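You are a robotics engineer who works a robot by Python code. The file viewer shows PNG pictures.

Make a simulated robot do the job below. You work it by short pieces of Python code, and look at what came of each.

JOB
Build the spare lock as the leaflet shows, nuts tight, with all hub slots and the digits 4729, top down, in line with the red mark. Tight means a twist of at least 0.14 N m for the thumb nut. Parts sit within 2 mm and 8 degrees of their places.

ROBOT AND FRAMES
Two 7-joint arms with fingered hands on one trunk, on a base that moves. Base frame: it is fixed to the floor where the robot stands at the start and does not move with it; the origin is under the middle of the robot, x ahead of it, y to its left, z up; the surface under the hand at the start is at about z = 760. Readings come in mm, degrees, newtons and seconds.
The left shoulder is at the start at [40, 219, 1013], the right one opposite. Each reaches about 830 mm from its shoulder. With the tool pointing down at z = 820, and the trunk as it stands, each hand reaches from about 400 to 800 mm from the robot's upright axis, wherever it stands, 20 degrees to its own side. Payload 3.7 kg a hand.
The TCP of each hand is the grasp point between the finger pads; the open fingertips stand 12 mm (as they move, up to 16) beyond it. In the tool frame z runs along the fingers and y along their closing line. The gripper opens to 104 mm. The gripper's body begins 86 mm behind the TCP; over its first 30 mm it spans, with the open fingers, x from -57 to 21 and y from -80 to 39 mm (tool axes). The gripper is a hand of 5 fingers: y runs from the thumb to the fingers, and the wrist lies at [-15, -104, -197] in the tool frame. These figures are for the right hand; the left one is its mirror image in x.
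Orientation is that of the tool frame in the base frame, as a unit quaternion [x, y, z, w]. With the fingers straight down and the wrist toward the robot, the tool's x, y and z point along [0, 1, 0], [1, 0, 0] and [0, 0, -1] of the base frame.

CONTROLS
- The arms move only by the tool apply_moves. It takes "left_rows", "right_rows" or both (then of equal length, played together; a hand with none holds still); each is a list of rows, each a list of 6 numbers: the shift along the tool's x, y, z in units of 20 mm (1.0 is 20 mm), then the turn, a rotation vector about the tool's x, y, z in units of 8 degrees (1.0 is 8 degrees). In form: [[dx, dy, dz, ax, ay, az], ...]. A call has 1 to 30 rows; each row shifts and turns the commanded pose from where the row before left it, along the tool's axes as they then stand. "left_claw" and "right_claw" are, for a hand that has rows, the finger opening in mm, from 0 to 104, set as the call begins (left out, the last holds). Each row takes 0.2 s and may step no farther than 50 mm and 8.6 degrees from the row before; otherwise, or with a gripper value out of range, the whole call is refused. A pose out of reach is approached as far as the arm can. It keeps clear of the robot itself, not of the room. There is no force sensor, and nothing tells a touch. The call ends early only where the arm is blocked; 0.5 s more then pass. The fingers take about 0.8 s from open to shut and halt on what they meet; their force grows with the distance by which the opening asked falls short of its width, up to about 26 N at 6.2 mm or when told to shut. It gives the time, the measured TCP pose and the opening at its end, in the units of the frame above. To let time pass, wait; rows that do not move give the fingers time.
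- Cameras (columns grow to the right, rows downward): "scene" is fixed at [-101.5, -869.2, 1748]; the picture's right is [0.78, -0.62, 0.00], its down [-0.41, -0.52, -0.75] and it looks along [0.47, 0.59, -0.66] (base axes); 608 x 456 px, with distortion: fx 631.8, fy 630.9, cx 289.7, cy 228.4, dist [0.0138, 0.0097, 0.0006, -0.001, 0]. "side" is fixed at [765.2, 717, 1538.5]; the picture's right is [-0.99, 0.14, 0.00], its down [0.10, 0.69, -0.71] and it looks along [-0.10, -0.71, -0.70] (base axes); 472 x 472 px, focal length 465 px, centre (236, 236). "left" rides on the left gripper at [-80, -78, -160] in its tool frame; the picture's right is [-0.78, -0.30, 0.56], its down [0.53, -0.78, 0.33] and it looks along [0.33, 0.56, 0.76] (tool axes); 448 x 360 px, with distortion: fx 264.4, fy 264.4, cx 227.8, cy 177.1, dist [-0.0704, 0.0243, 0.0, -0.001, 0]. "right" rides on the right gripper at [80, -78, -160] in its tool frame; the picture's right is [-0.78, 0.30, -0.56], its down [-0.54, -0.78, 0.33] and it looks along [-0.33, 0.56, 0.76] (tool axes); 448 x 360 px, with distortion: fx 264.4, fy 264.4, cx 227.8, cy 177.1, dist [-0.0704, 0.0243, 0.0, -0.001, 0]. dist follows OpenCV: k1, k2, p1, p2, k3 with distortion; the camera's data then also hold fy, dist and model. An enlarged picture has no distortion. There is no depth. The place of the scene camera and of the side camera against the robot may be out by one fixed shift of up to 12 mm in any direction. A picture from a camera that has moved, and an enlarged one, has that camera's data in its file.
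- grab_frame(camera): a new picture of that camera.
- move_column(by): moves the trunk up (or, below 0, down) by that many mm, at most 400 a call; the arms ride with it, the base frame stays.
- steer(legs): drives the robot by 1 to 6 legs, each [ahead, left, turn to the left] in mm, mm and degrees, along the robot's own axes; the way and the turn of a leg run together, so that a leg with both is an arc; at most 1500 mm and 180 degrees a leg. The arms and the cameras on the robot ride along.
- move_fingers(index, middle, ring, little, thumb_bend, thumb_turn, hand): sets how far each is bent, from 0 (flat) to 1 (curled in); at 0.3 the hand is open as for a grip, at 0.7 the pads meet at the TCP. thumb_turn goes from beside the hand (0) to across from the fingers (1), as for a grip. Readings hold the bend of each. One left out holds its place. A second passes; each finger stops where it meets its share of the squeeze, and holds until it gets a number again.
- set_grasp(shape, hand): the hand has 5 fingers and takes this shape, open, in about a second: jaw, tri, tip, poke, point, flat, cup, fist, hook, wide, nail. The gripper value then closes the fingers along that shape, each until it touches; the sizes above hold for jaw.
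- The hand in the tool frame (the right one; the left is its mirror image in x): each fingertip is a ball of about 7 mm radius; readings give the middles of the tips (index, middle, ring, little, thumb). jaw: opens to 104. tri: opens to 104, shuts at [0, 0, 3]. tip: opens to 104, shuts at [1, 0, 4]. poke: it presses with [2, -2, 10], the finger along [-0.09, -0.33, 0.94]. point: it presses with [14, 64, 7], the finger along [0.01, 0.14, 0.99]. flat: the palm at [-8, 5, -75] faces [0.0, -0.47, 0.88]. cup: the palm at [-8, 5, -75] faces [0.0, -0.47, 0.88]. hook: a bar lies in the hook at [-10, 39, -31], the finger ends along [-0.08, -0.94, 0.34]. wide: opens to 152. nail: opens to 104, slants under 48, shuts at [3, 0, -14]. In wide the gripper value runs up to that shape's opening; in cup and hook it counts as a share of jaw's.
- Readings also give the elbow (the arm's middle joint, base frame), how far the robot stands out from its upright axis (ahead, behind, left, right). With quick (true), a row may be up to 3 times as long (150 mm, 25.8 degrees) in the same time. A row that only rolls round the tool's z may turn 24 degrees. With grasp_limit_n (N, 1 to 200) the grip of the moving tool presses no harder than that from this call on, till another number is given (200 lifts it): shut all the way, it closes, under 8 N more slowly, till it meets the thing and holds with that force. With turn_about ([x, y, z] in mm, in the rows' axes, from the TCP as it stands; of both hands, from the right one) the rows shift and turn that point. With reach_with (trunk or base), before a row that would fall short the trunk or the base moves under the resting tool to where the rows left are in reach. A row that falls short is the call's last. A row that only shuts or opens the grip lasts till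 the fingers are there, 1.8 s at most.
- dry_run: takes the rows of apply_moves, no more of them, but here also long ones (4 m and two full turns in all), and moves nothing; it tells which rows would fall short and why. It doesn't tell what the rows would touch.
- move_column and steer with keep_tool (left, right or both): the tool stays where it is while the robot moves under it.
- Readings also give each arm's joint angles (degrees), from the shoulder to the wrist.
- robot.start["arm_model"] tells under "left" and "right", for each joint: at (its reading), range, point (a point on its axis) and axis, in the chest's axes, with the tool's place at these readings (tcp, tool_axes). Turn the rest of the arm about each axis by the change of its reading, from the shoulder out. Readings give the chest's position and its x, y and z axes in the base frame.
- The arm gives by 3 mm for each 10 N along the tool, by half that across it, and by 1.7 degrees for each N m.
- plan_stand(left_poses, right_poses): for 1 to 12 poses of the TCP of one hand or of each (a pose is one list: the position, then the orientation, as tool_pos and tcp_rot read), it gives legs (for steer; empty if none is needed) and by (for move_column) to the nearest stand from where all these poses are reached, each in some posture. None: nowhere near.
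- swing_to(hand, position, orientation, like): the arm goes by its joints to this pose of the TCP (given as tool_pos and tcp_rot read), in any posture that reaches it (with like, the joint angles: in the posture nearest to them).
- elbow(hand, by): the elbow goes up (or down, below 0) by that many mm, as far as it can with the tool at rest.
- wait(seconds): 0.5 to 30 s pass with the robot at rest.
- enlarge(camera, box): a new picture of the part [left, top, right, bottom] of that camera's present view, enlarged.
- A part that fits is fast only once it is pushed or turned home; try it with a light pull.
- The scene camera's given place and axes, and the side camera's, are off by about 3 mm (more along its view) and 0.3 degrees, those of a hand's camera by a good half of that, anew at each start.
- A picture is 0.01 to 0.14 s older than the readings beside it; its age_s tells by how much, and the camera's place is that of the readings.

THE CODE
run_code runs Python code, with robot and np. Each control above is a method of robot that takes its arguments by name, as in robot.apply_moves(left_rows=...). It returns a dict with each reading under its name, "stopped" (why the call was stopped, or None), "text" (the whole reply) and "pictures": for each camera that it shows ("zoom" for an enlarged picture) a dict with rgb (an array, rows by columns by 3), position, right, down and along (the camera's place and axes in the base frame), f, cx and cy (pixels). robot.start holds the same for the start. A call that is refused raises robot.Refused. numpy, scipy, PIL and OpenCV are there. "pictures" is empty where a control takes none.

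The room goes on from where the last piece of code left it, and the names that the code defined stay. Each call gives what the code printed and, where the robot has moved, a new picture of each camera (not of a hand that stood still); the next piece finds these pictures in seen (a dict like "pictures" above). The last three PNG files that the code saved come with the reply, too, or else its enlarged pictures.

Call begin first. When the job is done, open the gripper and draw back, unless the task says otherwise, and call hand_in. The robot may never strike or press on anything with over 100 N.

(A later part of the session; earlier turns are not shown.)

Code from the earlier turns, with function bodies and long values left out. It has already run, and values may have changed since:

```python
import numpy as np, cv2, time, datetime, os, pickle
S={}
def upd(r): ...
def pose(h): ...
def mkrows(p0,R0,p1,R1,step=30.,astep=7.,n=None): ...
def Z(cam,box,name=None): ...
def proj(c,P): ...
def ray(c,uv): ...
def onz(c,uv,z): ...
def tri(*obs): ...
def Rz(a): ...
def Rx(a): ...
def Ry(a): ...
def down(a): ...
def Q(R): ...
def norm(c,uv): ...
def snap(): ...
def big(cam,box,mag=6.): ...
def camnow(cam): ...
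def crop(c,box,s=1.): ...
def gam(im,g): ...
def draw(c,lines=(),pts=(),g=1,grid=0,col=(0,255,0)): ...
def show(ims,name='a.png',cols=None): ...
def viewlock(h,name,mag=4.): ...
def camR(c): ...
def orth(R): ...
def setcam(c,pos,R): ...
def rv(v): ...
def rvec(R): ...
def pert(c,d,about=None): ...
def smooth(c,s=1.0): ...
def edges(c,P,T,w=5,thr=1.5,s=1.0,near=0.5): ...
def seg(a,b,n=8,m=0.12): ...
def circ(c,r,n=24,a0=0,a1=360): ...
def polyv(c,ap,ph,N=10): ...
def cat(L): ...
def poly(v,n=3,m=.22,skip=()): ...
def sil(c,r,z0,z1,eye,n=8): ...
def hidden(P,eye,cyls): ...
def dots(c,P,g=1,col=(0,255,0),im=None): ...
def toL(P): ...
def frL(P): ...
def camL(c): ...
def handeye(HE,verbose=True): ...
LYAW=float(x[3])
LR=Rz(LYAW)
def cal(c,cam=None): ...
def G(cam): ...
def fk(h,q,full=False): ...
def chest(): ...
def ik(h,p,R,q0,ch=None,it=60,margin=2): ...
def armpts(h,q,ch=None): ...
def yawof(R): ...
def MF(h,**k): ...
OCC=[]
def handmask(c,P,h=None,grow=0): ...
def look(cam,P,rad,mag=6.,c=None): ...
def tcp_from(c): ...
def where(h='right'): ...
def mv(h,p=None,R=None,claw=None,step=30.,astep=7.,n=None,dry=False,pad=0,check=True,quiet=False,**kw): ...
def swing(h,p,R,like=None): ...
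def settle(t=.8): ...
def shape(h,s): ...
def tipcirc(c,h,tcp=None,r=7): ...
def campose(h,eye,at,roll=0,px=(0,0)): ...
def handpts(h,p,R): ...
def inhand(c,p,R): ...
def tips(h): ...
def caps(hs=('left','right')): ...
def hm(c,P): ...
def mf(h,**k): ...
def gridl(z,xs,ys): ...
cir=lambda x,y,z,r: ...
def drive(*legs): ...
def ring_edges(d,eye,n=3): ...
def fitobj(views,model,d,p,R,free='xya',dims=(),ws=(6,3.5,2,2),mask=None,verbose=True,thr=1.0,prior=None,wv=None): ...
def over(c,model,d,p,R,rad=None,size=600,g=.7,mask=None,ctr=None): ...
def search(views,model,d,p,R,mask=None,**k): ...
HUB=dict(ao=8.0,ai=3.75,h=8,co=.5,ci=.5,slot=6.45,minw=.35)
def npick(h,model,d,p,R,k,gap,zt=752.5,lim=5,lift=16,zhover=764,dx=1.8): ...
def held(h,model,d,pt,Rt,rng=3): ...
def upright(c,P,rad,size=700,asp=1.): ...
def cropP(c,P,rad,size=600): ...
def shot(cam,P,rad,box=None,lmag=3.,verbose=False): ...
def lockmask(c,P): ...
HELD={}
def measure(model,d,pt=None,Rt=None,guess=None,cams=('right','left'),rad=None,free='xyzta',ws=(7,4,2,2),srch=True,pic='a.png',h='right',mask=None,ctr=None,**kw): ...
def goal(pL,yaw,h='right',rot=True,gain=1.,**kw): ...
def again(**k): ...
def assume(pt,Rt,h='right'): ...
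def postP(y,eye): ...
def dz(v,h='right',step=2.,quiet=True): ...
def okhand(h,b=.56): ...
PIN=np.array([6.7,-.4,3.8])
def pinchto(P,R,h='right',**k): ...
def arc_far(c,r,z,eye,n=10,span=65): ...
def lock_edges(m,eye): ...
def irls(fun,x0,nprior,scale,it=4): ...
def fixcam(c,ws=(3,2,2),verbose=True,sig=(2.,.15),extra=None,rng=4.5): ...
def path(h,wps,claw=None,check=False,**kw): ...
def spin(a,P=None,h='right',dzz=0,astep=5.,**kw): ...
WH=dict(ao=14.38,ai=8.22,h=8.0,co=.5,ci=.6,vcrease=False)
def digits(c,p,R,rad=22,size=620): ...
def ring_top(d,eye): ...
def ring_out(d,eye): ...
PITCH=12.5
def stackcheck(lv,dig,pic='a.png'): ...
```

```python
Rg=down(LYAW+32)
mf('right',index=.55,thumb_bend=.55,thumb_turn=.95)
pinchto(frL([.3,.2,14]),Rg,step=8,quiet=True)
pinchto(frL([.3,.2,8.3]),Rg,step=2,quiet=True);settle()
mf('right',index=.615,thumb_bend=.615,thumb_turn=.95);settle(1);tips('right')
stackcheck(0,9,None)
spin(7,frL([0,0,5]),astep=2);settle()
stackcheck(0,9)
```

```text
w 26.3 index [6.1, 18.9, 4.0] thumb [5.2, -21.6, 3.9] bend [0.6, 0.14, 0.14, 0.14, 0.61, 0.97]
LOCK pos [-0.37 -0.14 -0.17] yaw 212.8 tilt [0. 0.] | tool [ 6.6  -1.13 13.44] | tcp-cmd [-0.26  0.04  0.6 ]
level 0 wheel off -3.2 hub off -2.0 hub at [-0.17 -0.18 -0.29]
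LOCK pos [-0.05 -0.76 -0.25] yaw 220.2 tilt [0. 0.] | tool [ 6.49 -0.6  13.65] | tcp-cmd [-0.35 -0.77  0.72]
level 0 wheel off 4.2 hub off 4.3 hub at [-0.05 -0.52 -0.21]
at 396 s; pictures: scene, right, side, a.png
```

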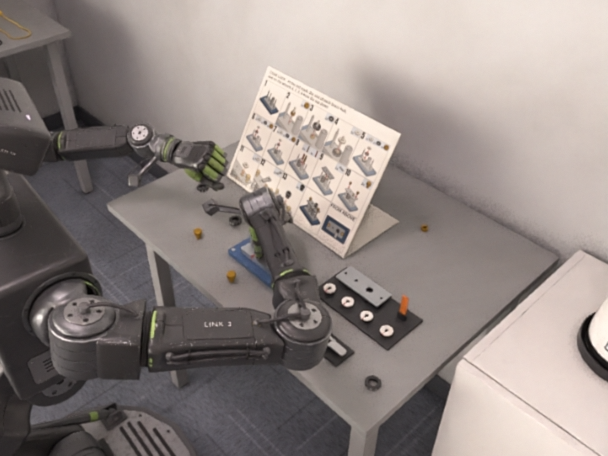

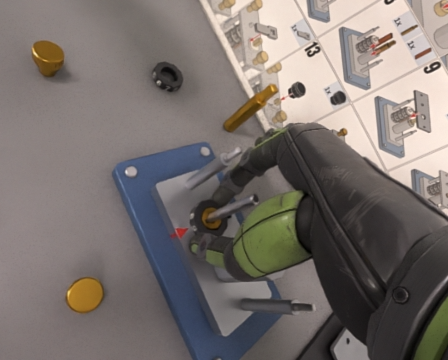

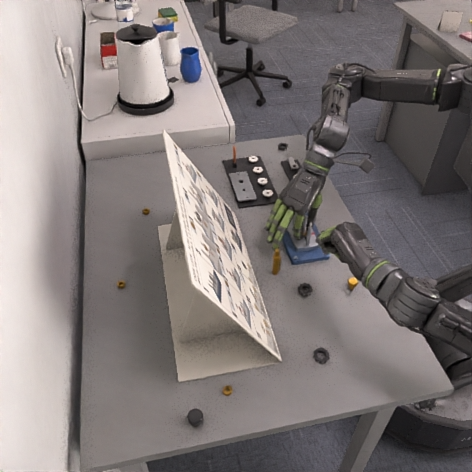

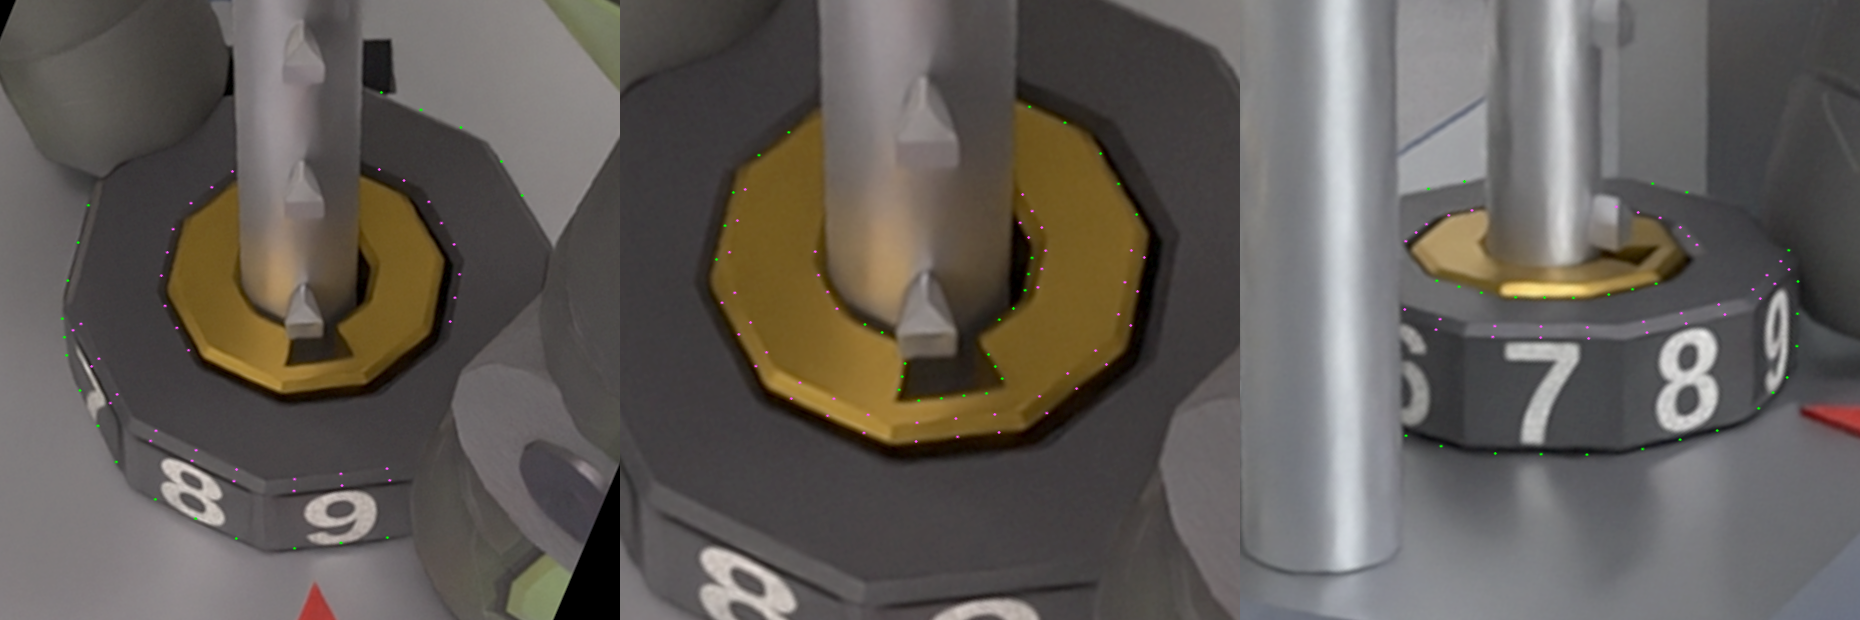

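```python
spin(-4.2,frL([0,0,5]),astep=2);settle()
mf('right',index=.54,thumb_bend=.54,thumb_turn=.95)
dz(25,step=6);settle()
stackcheck(0,9)
```

```text
LOCK pos [-0.01 -0.67 -0.33] yaw 216.4 tilt [0. 0.] | tool [ 5.72 -0.11 37.44] | tcp-cmd [-1.18 -0.39 -0.54]
level 0 wheel off 0.4 hub off 1.9 hub at [-0.02 -0.47 -0.25]
at 402 s; pictures: scene, right, side, a.png
```

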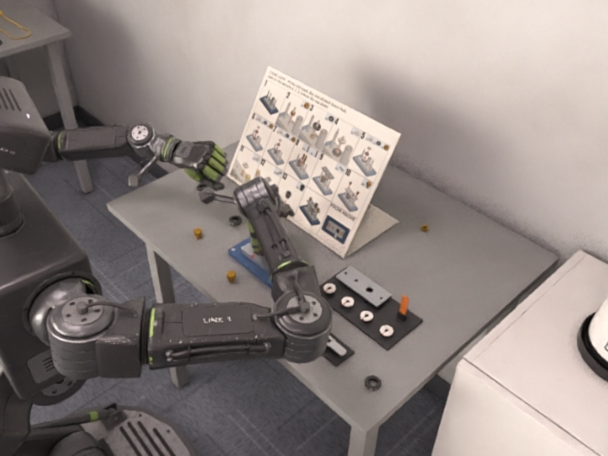

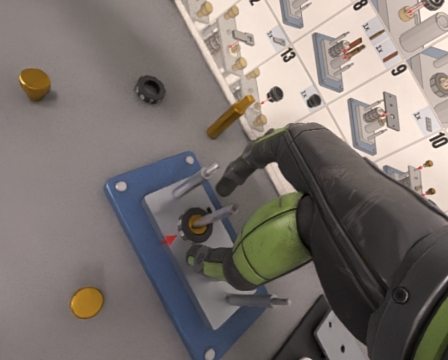

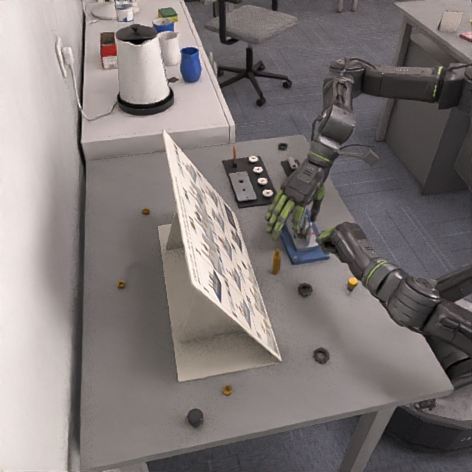

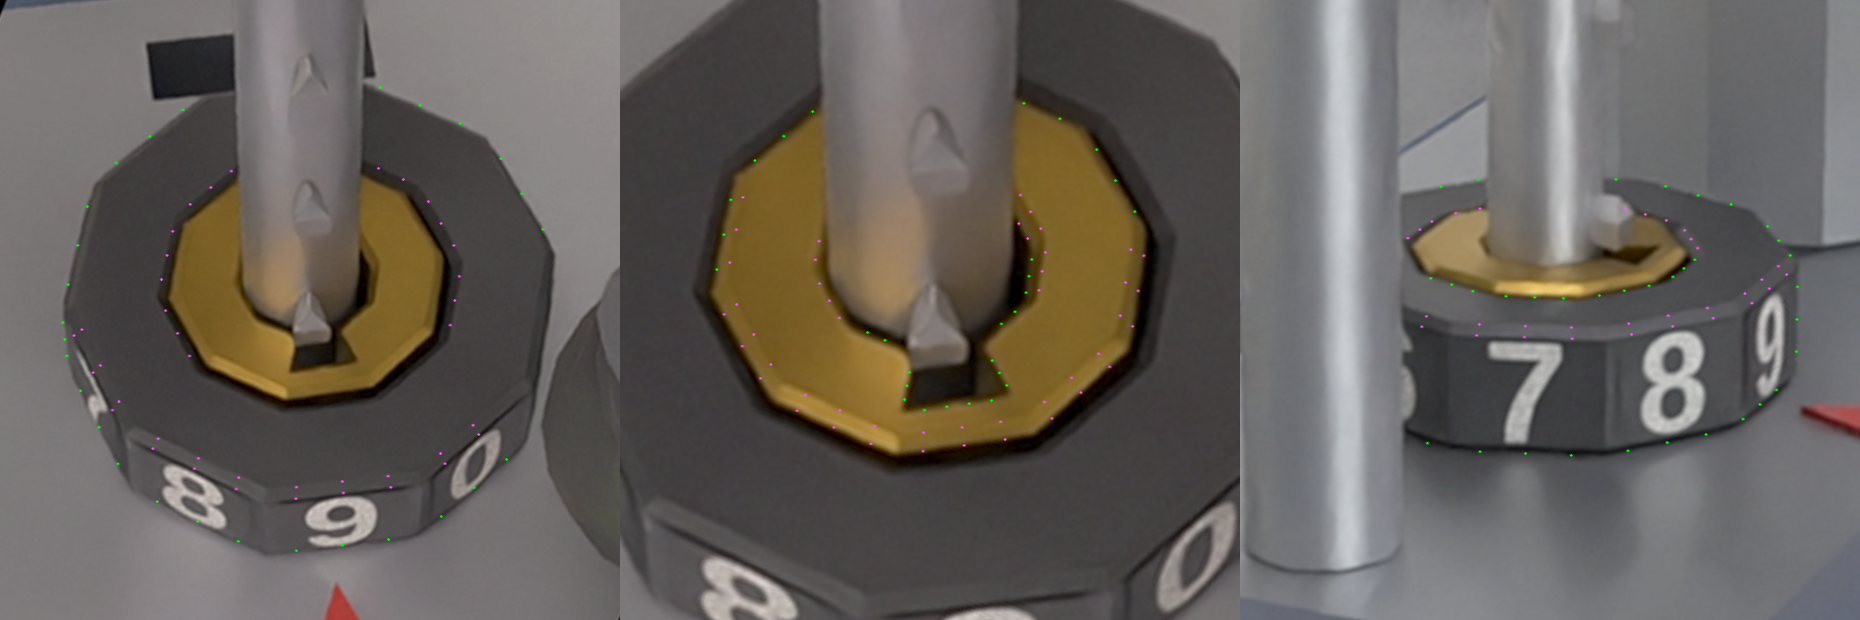

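```python
dz(50,step=12)
mf('right',middle=.06,ring=.1,little=.12);mf('right',index=.575,thumb_bend=.575,thumb_turn=.95);tips('right');print(S['right_fingertips'])
WSP=[np.array([552.9,-305,772.5])+LR@[0,52.5*k,0] for k in(2,1,0,-1)]
Rg=down(40.3)
mv('right',WSP[0]+[0,0,110]-Rg@PIN,Rg)
mv('right',WSP[0]+[0,0,32]-Rg@PIN,Rg,step=15);settle()
WS=dict(ao=12.4,ai=3.75,h=3.9,co=.4,ci=.4,slot=6.2,minw=.35)
c=shot('right',WSP[0]+[0,0,2],18,verbose=True);c2=look('side',WSP[0],20)
p,R=search([c],ring_edges,WS,WSP[0],Rz(184.3),rng=4,yaws=[-4,0,4])
p,R,d=fitobj([c],ring_edges,WS,p,R,'xyza')
p,R,d=fitobj([c,c2],ring_edges,WS,p,R,'xyza',('ao','ai','h','slot'))
show([over(c,ring_edges,d,p,R,17,620,g=1),over(c2,ring_edges,d,p,R,17,620,g=1)])
```

```text
w 36.9 index [6.0, 24.6, 4.3] thumb [7.0, -27.0, 3.1] bend [0.57, 0.06, 0.1, 0.14, 0.43, 0.96]
[[6.0, 24.6, 4.3], [-10.9, 98.7, -12.0], [-30.2, 85.8, -14.2], [-48.1, 68.5, -27.2], [7.0, -27.0, 3.1]]
right at [ 549.7 -206.7  885.8] err [-0.18 -1.57 -0.5 ] ang [0.15 0.06 0.26] w 35.3 q [ 85  52 -71  93  88 -68   1]
right at [ 549.7 -206.2  807.6] err [-0.18 -1.07 -0.7 ] ang [0.15 0.06 0.26] w 35.3 q [ 76  53 -73  95  82 -60   0]
right fix [-1.11 -1.   -0.02  0.02 -0.04  0.05] n 178 med 0.22 in 0.86
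p [ 544.29 -201.48  773.32] yaw -176.0 tilt [0. 0.] {} med 0.20 n [112] in 0.87 sd [0.11 0.01 0.2  0.23]
p [ 544.86 -201.49  772.48] yaw -176.0 tilt [0. 0.] {'ao': 12.47, 'ai': 3.78, 'h': 3.73, 'slot': 6.33} med 0.31 n [113, 75] in 0.88 sd [0.04 0.02 0.09 0.25 0.02 0.02 0.07 0.04]
at 410 s; pictures: scene, right, side, a.png
```

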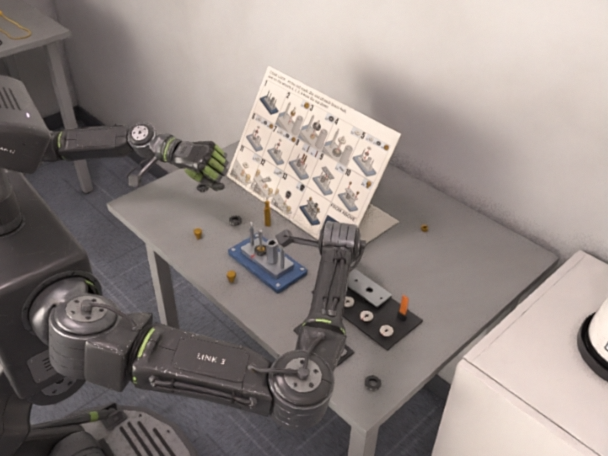

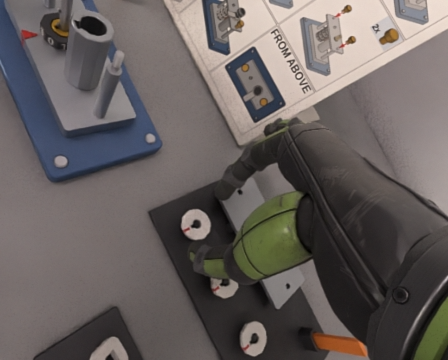

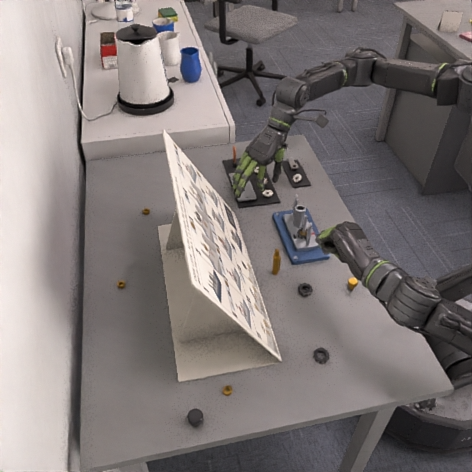

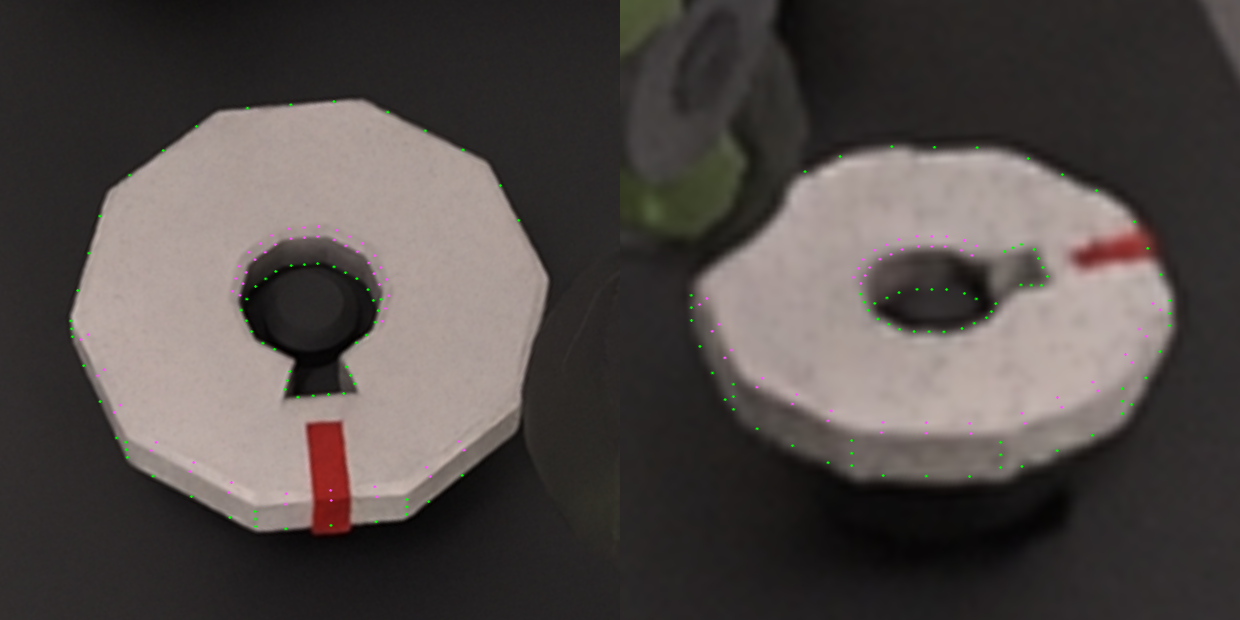

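```python
WS.update(ao=12.45,ai=3.78,h=3.8,slot=6.3)
mf('right',middle=.13,ring=.13,little=.13);mf('right',index=.53,thumb_bend=.53,thumb_turn=.95);mf('right',index=.58,thumb_bend=.58,thumb_turn=.95);tips('right')
def locate(model,d,p,R,h='right',lock=False,free='xya',rng=2.5,rad=None,ctr=None,**k):
    ctr=np.array([0,0,d['h']/2]) if ctr is None else np.array(ctr,float);rad=rad or d['ao']+5
    c=shot(h,p+R@ctr,rad) if lock else look(h,p+R@ctr,rad)
    p,R=search([c],model,d,p,R,rng=rng,yaws=[-3,0,3]);p,R,_=fitobj([c],model,d,p,R,free,**k)
    tp,tR=tcp_from(c);HELD.update(p=p,R=R,tp=tp,tR=tR,vs=[c],model=model,d=d,pt=tR.T@(p-tp),Rt=tR.T@R)
    print('pinch - part',tR.T@(tp+tR@(PIN*[1 if h=='right' else -1,1,1])-p-R@ctr)*[1,1,-1],'(tool x, y, up)')
    return p,R
HELD['tp'],HELD['tR']=tcp_from(c)
Rg=down(yawof(R)-144)
pinchto(p+[0,0,10],Rg,step=8,quiet=True)
pinchto(p+[0,0,1.9],Rg,step=3,quiet=True);settle()
p,R=locate(ring_edges,WS,p,R,lock=True,free='xyza')
c2=look('side',p,30)
show([over(HELD['vs'][0],ring_edges,WS,p,R,24,620,g=.7),over(c2,ring_edges,WS,p,R,34,620,g=.7)])
```

```text
w 34.3 index [6.7, 24.1, 4.0] thumb [6.8, -24.8, 3.4] bend [0.57, 0.13, 0.12, 0.14, 0.58, 0.96]
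p [ 544.86 -201.3   772.2 ] yaw -175.8 tilt [0. 0.] {} med 0.25 n [126] in 0.88 sd [0.1  0.01 0.15 0.16]
pinch - part [0.17 0.71 0.72] (tool x, y, up)
at 417 s; pictures: scene, right, side, a.png
```

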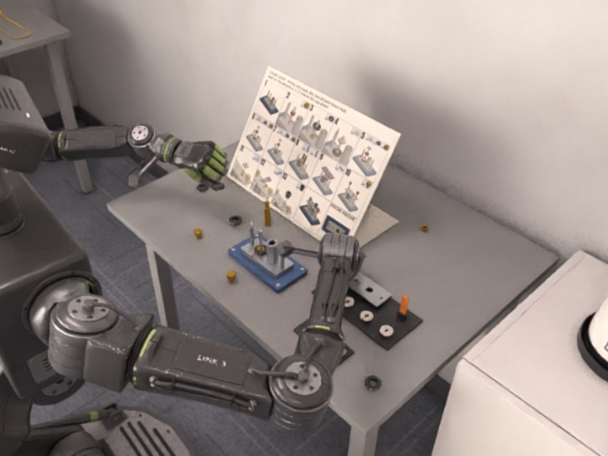

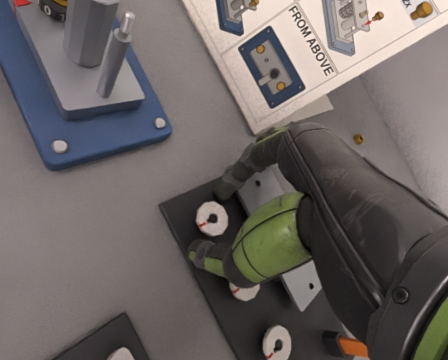

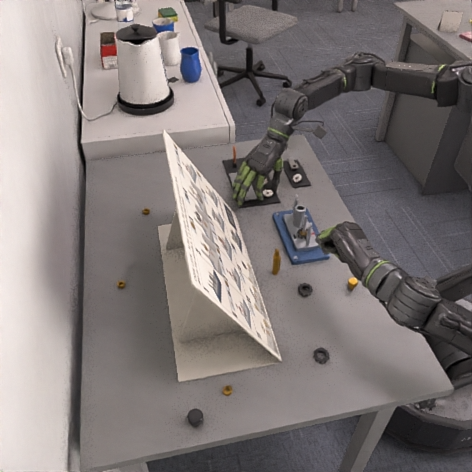

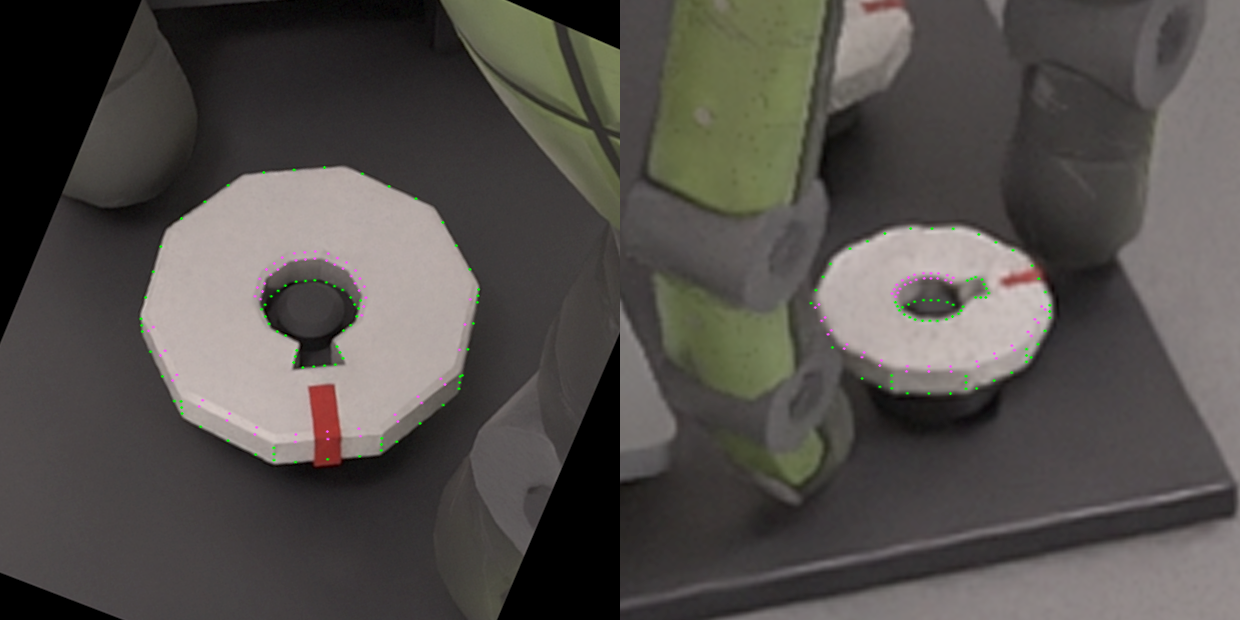

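```python
pinchto(p+[0,0,1.6],Rg,quiet=True);settle(.6)
mf('right',index=.65,thumb_bend=.628,thumb_turn=.95);settle(1);tips('right')
dz(12,step=3);settle();tips('right')
c,p2,R2,ptS,RtS=held('right',ring_edges,WS,np.array([6.7,0,5.7]),Rg.T@R)
show(over(c,ring_edges,WS,p2,R2,22,620))
```

```text
w 22.2 index [7.6, 15.4, 4.7] thumb [5.4, -20.8, 4.4] bend [0.62, 0.13, 0.12, 0.14, 0.63, 0.97]
w 22.1 index [5.8, 13.5, 4.7] thumb [5.9, -23.4, 4.1] bend [0.64, 0.13, 0.12, 0.14, 0.67, 0.97]
p [ 542.03 -203.15  783.29] yaw -176.9 tilt [-0.39  0.11] {} med 0.19 n [103] in 0.91 sd [0.16 0.01 0.25 0.31 0.23 0.24]
in tool: origin [ 6.67 -4.    6.55] axis tilt [-0.58  0.11] yaw vs tool 143.1
at 422 s; pictures: scene, right, side, a.png
```

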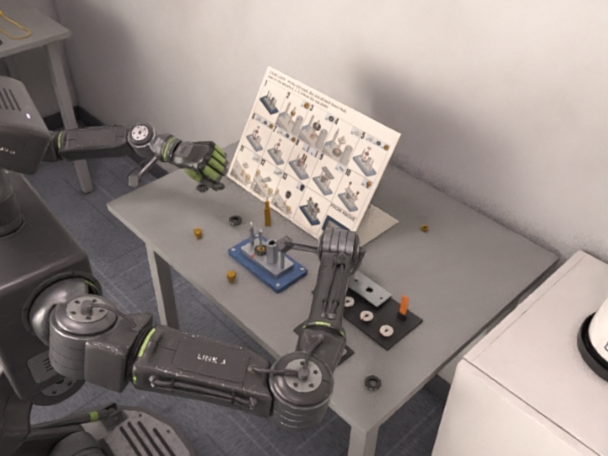

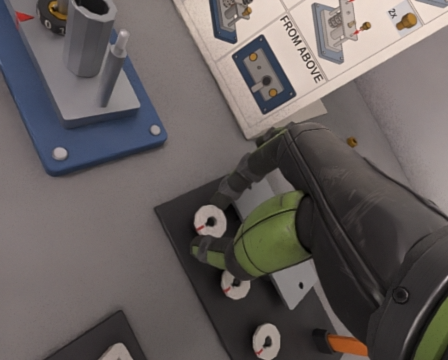

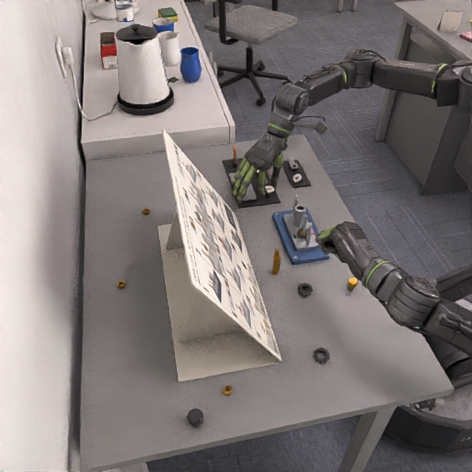

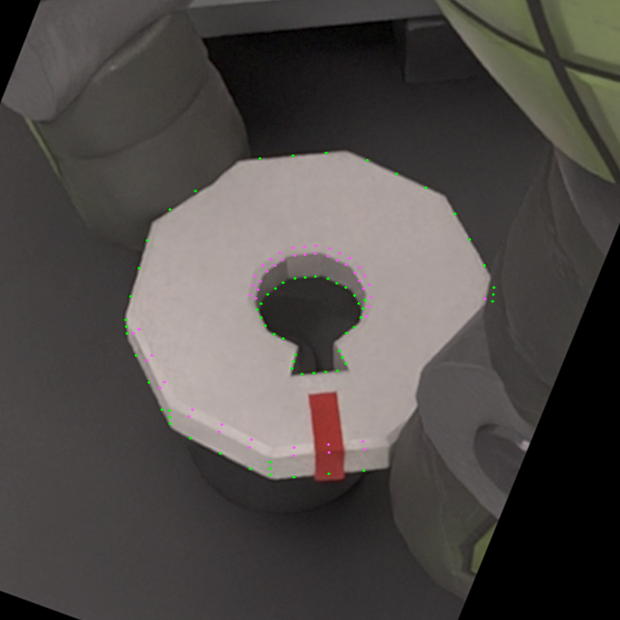

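```python
OCC[:]=[(0,0,15,0,8)]
dz(95,step=15)
assume(ptS,RtS)
goal([0,0,90],180)
goal([0,0,66],180,step=8);settle(1)
measure(ring_edges,WS,ptS,RtS,pic=None)
goal([0,0,62],180,step=2);settle(.8)
again()
```

```text
right at [500.6 -27.9 880.9] err [-1.74  1.72  0.99] ang [ 0.12  0.07 -0.2 ] w 22.0 q [ 89  33 -76 103  74 -70  31]
right at [503.3 -31.6 855.4] err [ 0.96 -1.98 -0.51] ang [ 0.23  0.02 -0.25] w 22.0 q [ 86  33 -77 104  71 -68  31]
LOCK pos [-1.05 -0.85 66.53] yaw 180.0 tilt [ 0.1  -0.26] | tool [ 6.74 -4.09  6.4 ] | tcp-cmd [-0.89 -0.96  0.37]
right at [503.6 -29.5 850.4] err [ 0.28 -0.84 -1.  ] ang [ 0.12 -0.08 -0.28] w 22.0 q [ 86  33 -78 104  70 -68  32]
LOCK pos [ 0.99  0.38 61.25] yaw 180.2 tilt [-0.39  0.31] | tool [ 6.53 -3.93  6.74] | tcp-cmd [-0.2  -0.47 -0.01]
at 430 s; pictures: scene, right, side, a.png
```

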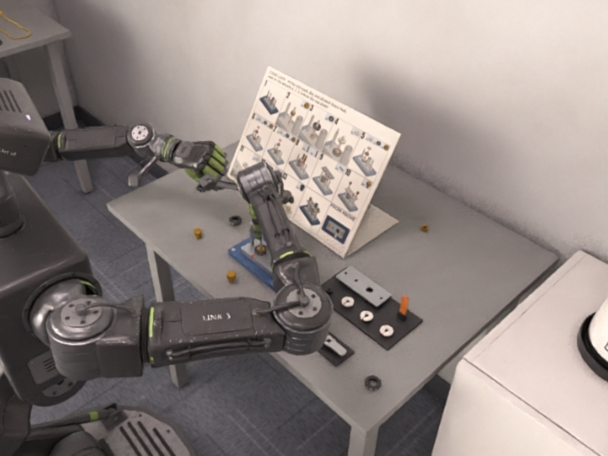

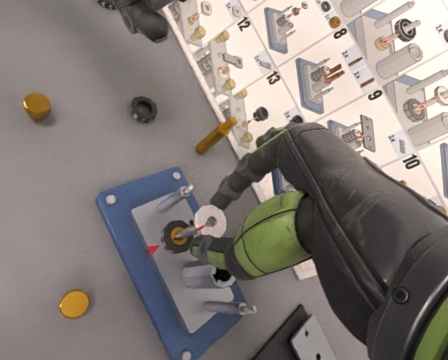

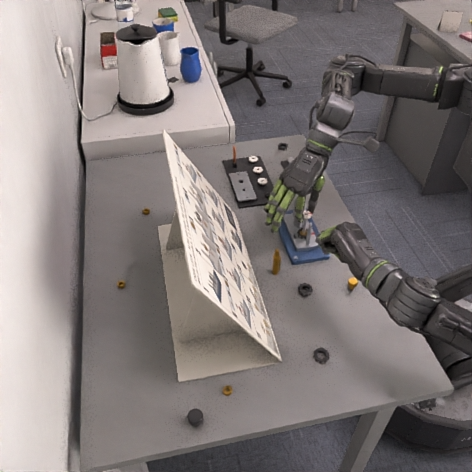

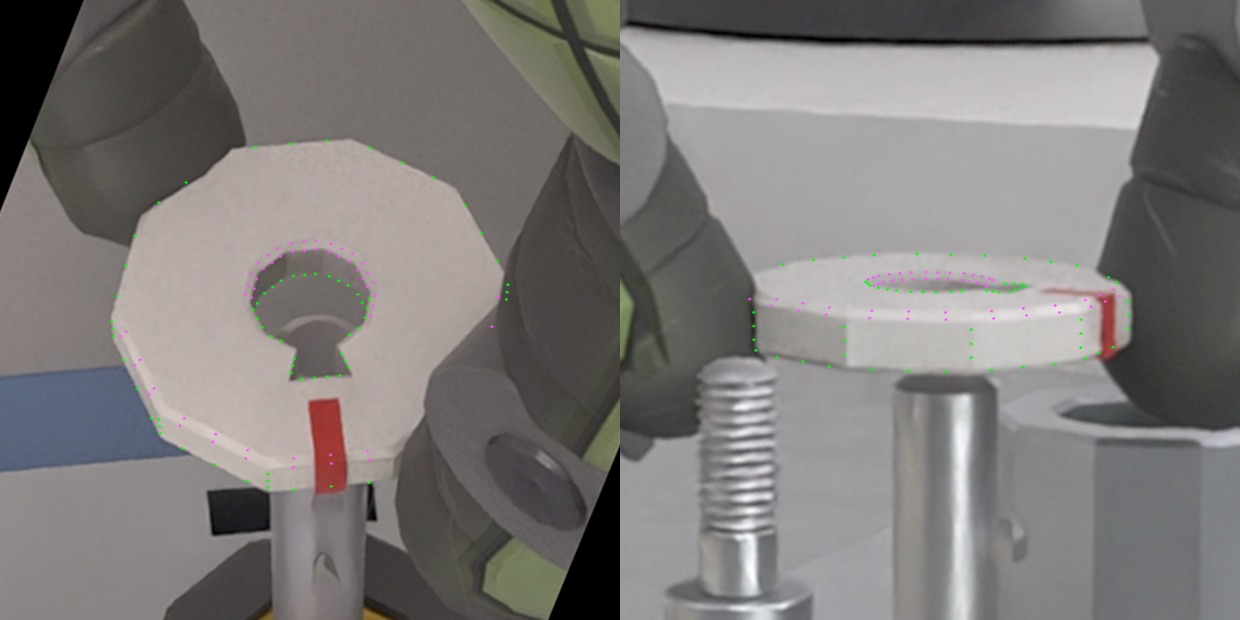

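```python
goal([0.2,0.1,61.2],180,step=2,quiet=True);settle(.5)
dz(-7,step=1.5);settle(.6)
again(pic='b.png')
e=toL(HELD['p'])
if abs(e[2]-54.2)<1.5:
    dz(-12,step=2);settle(.6);again()
```

```text
LOCK pos [-2.23 -0.39 51.89] yaw 176.4 tilt [-0.69 -0.88] | tool [ 7.2  -5.45  9.83] | tcp-cmd [-0.97 -0.65  0.76]
at 433 s; pictures: scene, right, side, b.png
```

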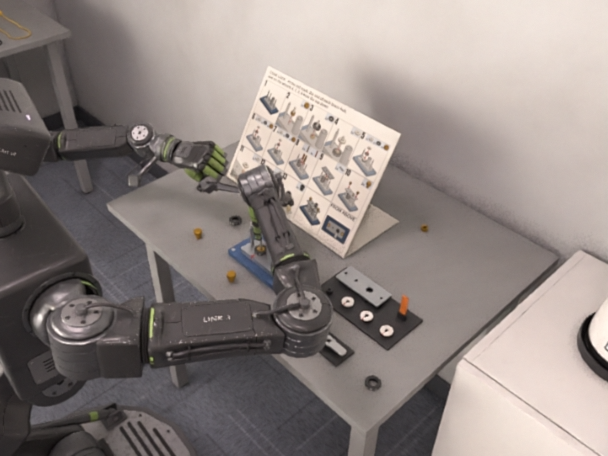

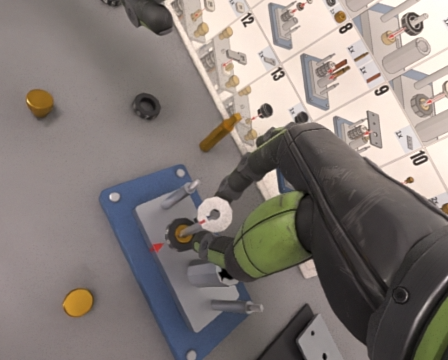

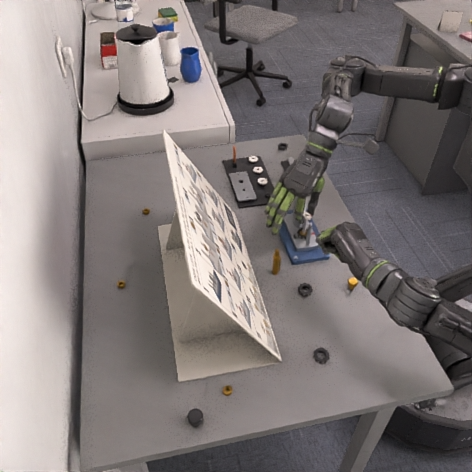

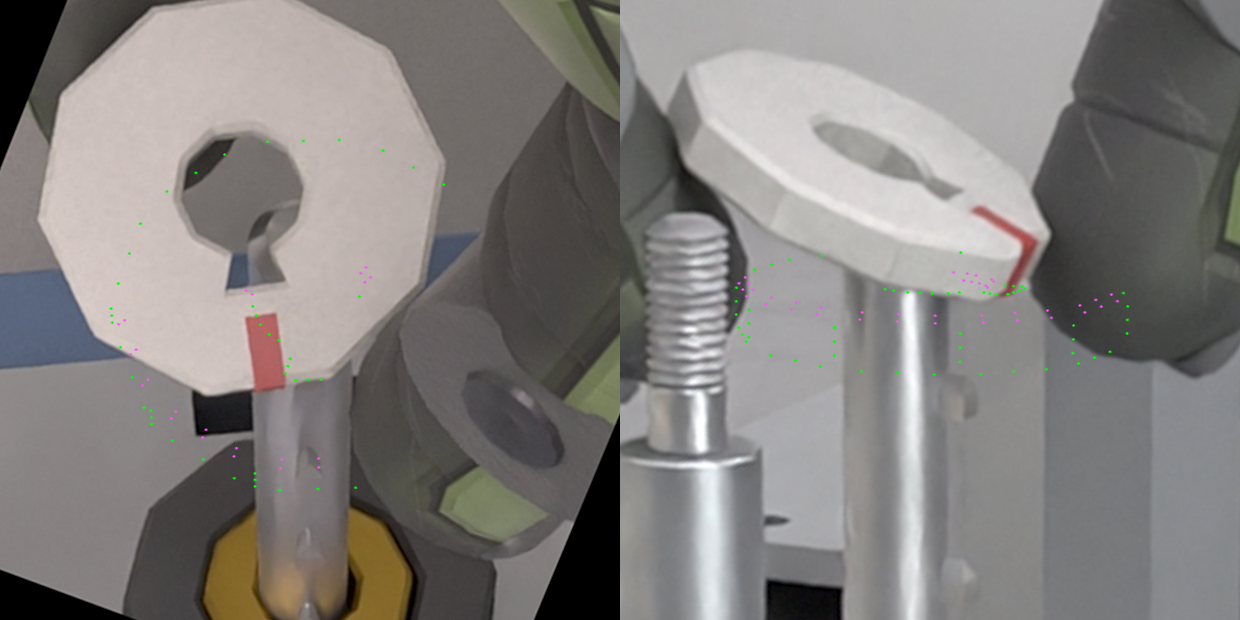

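```python
tips('right');vs=HELD['vs'];tp,tR=HELD['tp'],HELD['tR']
ctr=HELD['p']+HELD['R']@[0,0,1.9]
u0=cropP(vs[0],ctr,20.45,620);u1=cropP(vs[1],ctr,20.45,620)
top,e=tri((u0,(240,193)),(u1,(870-620,146)));print(toL(top),e)
sl,e=tri((u0,(256,291)),(u1,(951-620,194)));print(toL(sl),e)
def multi(vs,model,d,top,R0,tilts,mask=None,rng=1.2,ctr=None):
    ctr=np.array([0,0,d['h']]) if ctr is None else ctr;out=[]
    for t in tilts:
        Rr=rv(t)@R0;p1,R1=search(vs,model,d,top-Rr@ctr,Rr,rng=rng,step=.6,yaws=[-6,0,6],zs=(-.6,0,.6),mask=mask)
        p1,R1,_=fitobj(vs,model,d,p1,R1,'xyzta',ws=(8,6,4,2,2),mask=mask,verbose=False);out.append((score(vs,model,d,p1,R1,mask),p1,R1))
    out.sort(key=lambda o:-o[0]);print([round(o[0],2) for o in out]);return out[0][1:]
def score(vs,model,d,p,R,mask=None):
    s=0;n=0
    for c in vs:
        P,T,v=model(d,R.T@(c['position']-p));Pw=P@R.T+p;v=(v>.7)&(mask or hm)(c,Pw)
        if v.sum()<2:continue
        u,nn,wt=edges(c,Pw[v],T[v]@R.T,w=2,thr=1);r=abs(((proj(c,Pw[v])-u)*nn).sum(1));s+=(wt*(r<.8)).sum();n+=v.sum()
    return s/max(n,1)
nomask=lambda c,P:np.ones(len(P),bool)
R0=LR@Rz(178)
p,R=multi(vs,ring_edges,WS,top,R0,[tR[:,0]*a+tR[:,1]*b for a in(-22,-30,22,30) for b in(-10,0,10)],mask=nomask)
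print(toL(p),(LR.T@R)[:,2],yawof(LR.T@R));inhand(vs[0],p,R)
print('tips',toL(tp+tR@S['right_fingertips'][0]),toL(tp+tR@S['right_fingertips'][4]))
show([over(c,ring_edges,WS,p,R,22,700,mask=nomask) for c in vs])
```

```text
w 18.3 index [6.6, 14.7, 4.6] thumb [6.3, -19.7, 3.3] bend [0.65, 0.13, 0.12, 0.14, 0.61, 0.97]
[ 0.03  3.81 65.14] [0.08, 0.08]
[-5.54  3.37 62.29] [0.1, 0.1]
[np.float64(0.73), np.float64(0.73), np.float64(0.72), np.float64(0.32), np.float64(0.27), np.float64(0.27), np.float64(0.23), np.float64(0.2), np.float64(0.18), np.float64(0.16), np.float64(0.15), np.float64(0.11)]
[ 1.89  3.61 61.72] [-0.45  0.    0.89] -177.83317825227923
in tool: origin [8.08 0.24 0.01] axis tilt [-16.25  20.45] yaw vs tool 145.6
tips [14.33 11.12 57.09] [-13.06  -9.7   58.42]
at 433 s; pictures: a.png
```

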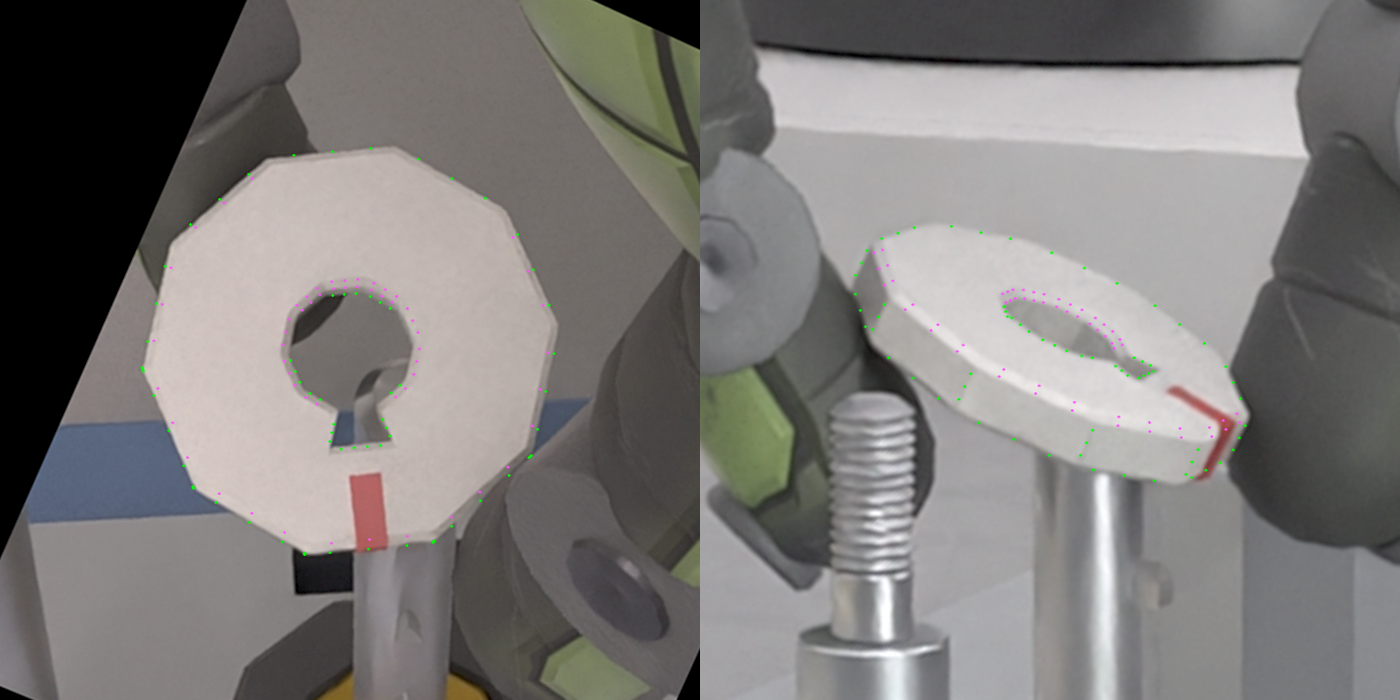

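```python
mf('right',index=.685);settle(1);tips('right')
vs=[shot(k,frL([0,0,63]),19) for k in('right','left')];tp,tR=tcp_from(vs[0])
show([cropP(c,frL([0,0,63]),22,700) for c in vs])
```

```text
w 14.7 index [5.9, 9.2, 4.0] thumb [6.3, -19.7, 3.3] bend [0.67, 0.13, 0.12, 0.14, 0.61, 0.97]
at 435 s; pictures: scene, right, side, a.png
```

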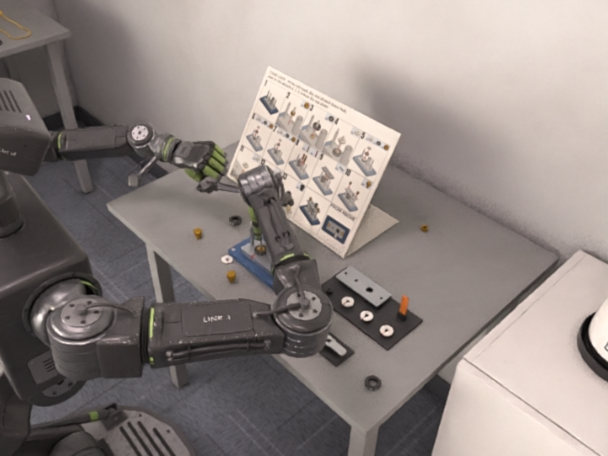

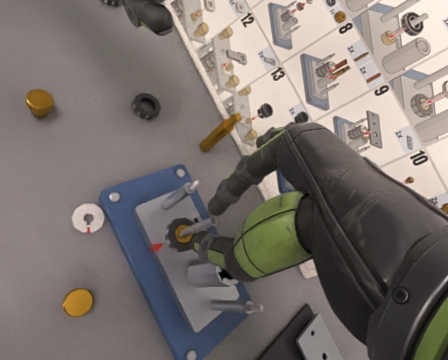

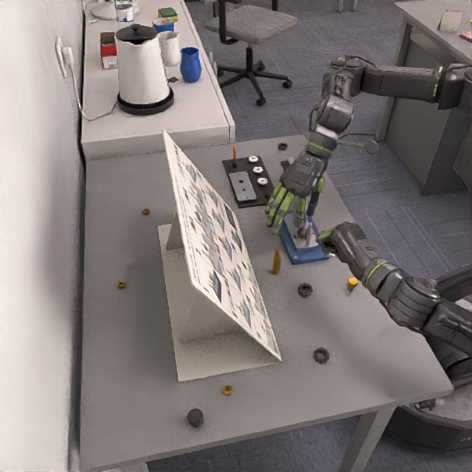

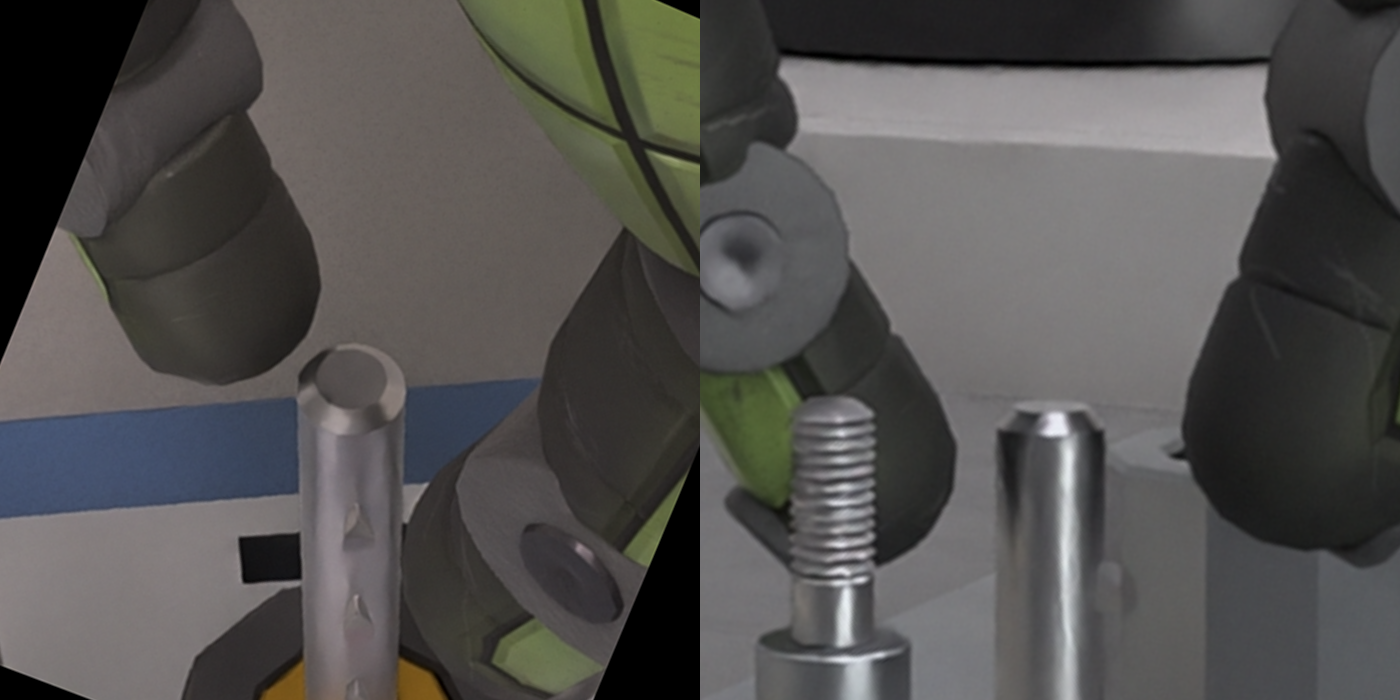

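```python
mf('right',index=.58,thumb_bend=.58,thumb_turn=.95)
dz(35,step=8);settle()
c0=G('right');
sc=G('scene');p=onz(sc,(227,259),763);p[2]=760.2;print(p,toL(p))
c=shot('right',p+[0,0,2],24);c2=look('scene',p,25)
p1,R1=search([c],ring_edges,WS,p,Rz(270),rng=8,step=.8,yaws=np.arange(-18,18,3.),mask=nomask)
print(p1,yawof(R1))
show([over(c,ring_edges,WS,p1,R1,24,620,mask=nomask),over(c2,ring_edges,WS,p1,R1,24,620,mask=nomask)],'b.png')
stackcheck(0,9)
```

```text
[432.67  16.46 760.2 ] [-58.87  48.06 -23.23]
[432.67  16.46 760.2 ] -108.00000000000003
LOCK pos [-0.09 -0.71 -0.22] yaw 217.0 tilt [0. 0.] | tool [ 5.3  -4.82 95.4 ] | tcp-cmd [ 0.24 -0.63 -0.75]
level 0 wheel off 1.0 hub off 1.8 hub at [-0.13 -0.5  -0.11]
at 439 s; pictures: scene, right, side, b.png, a.png
```

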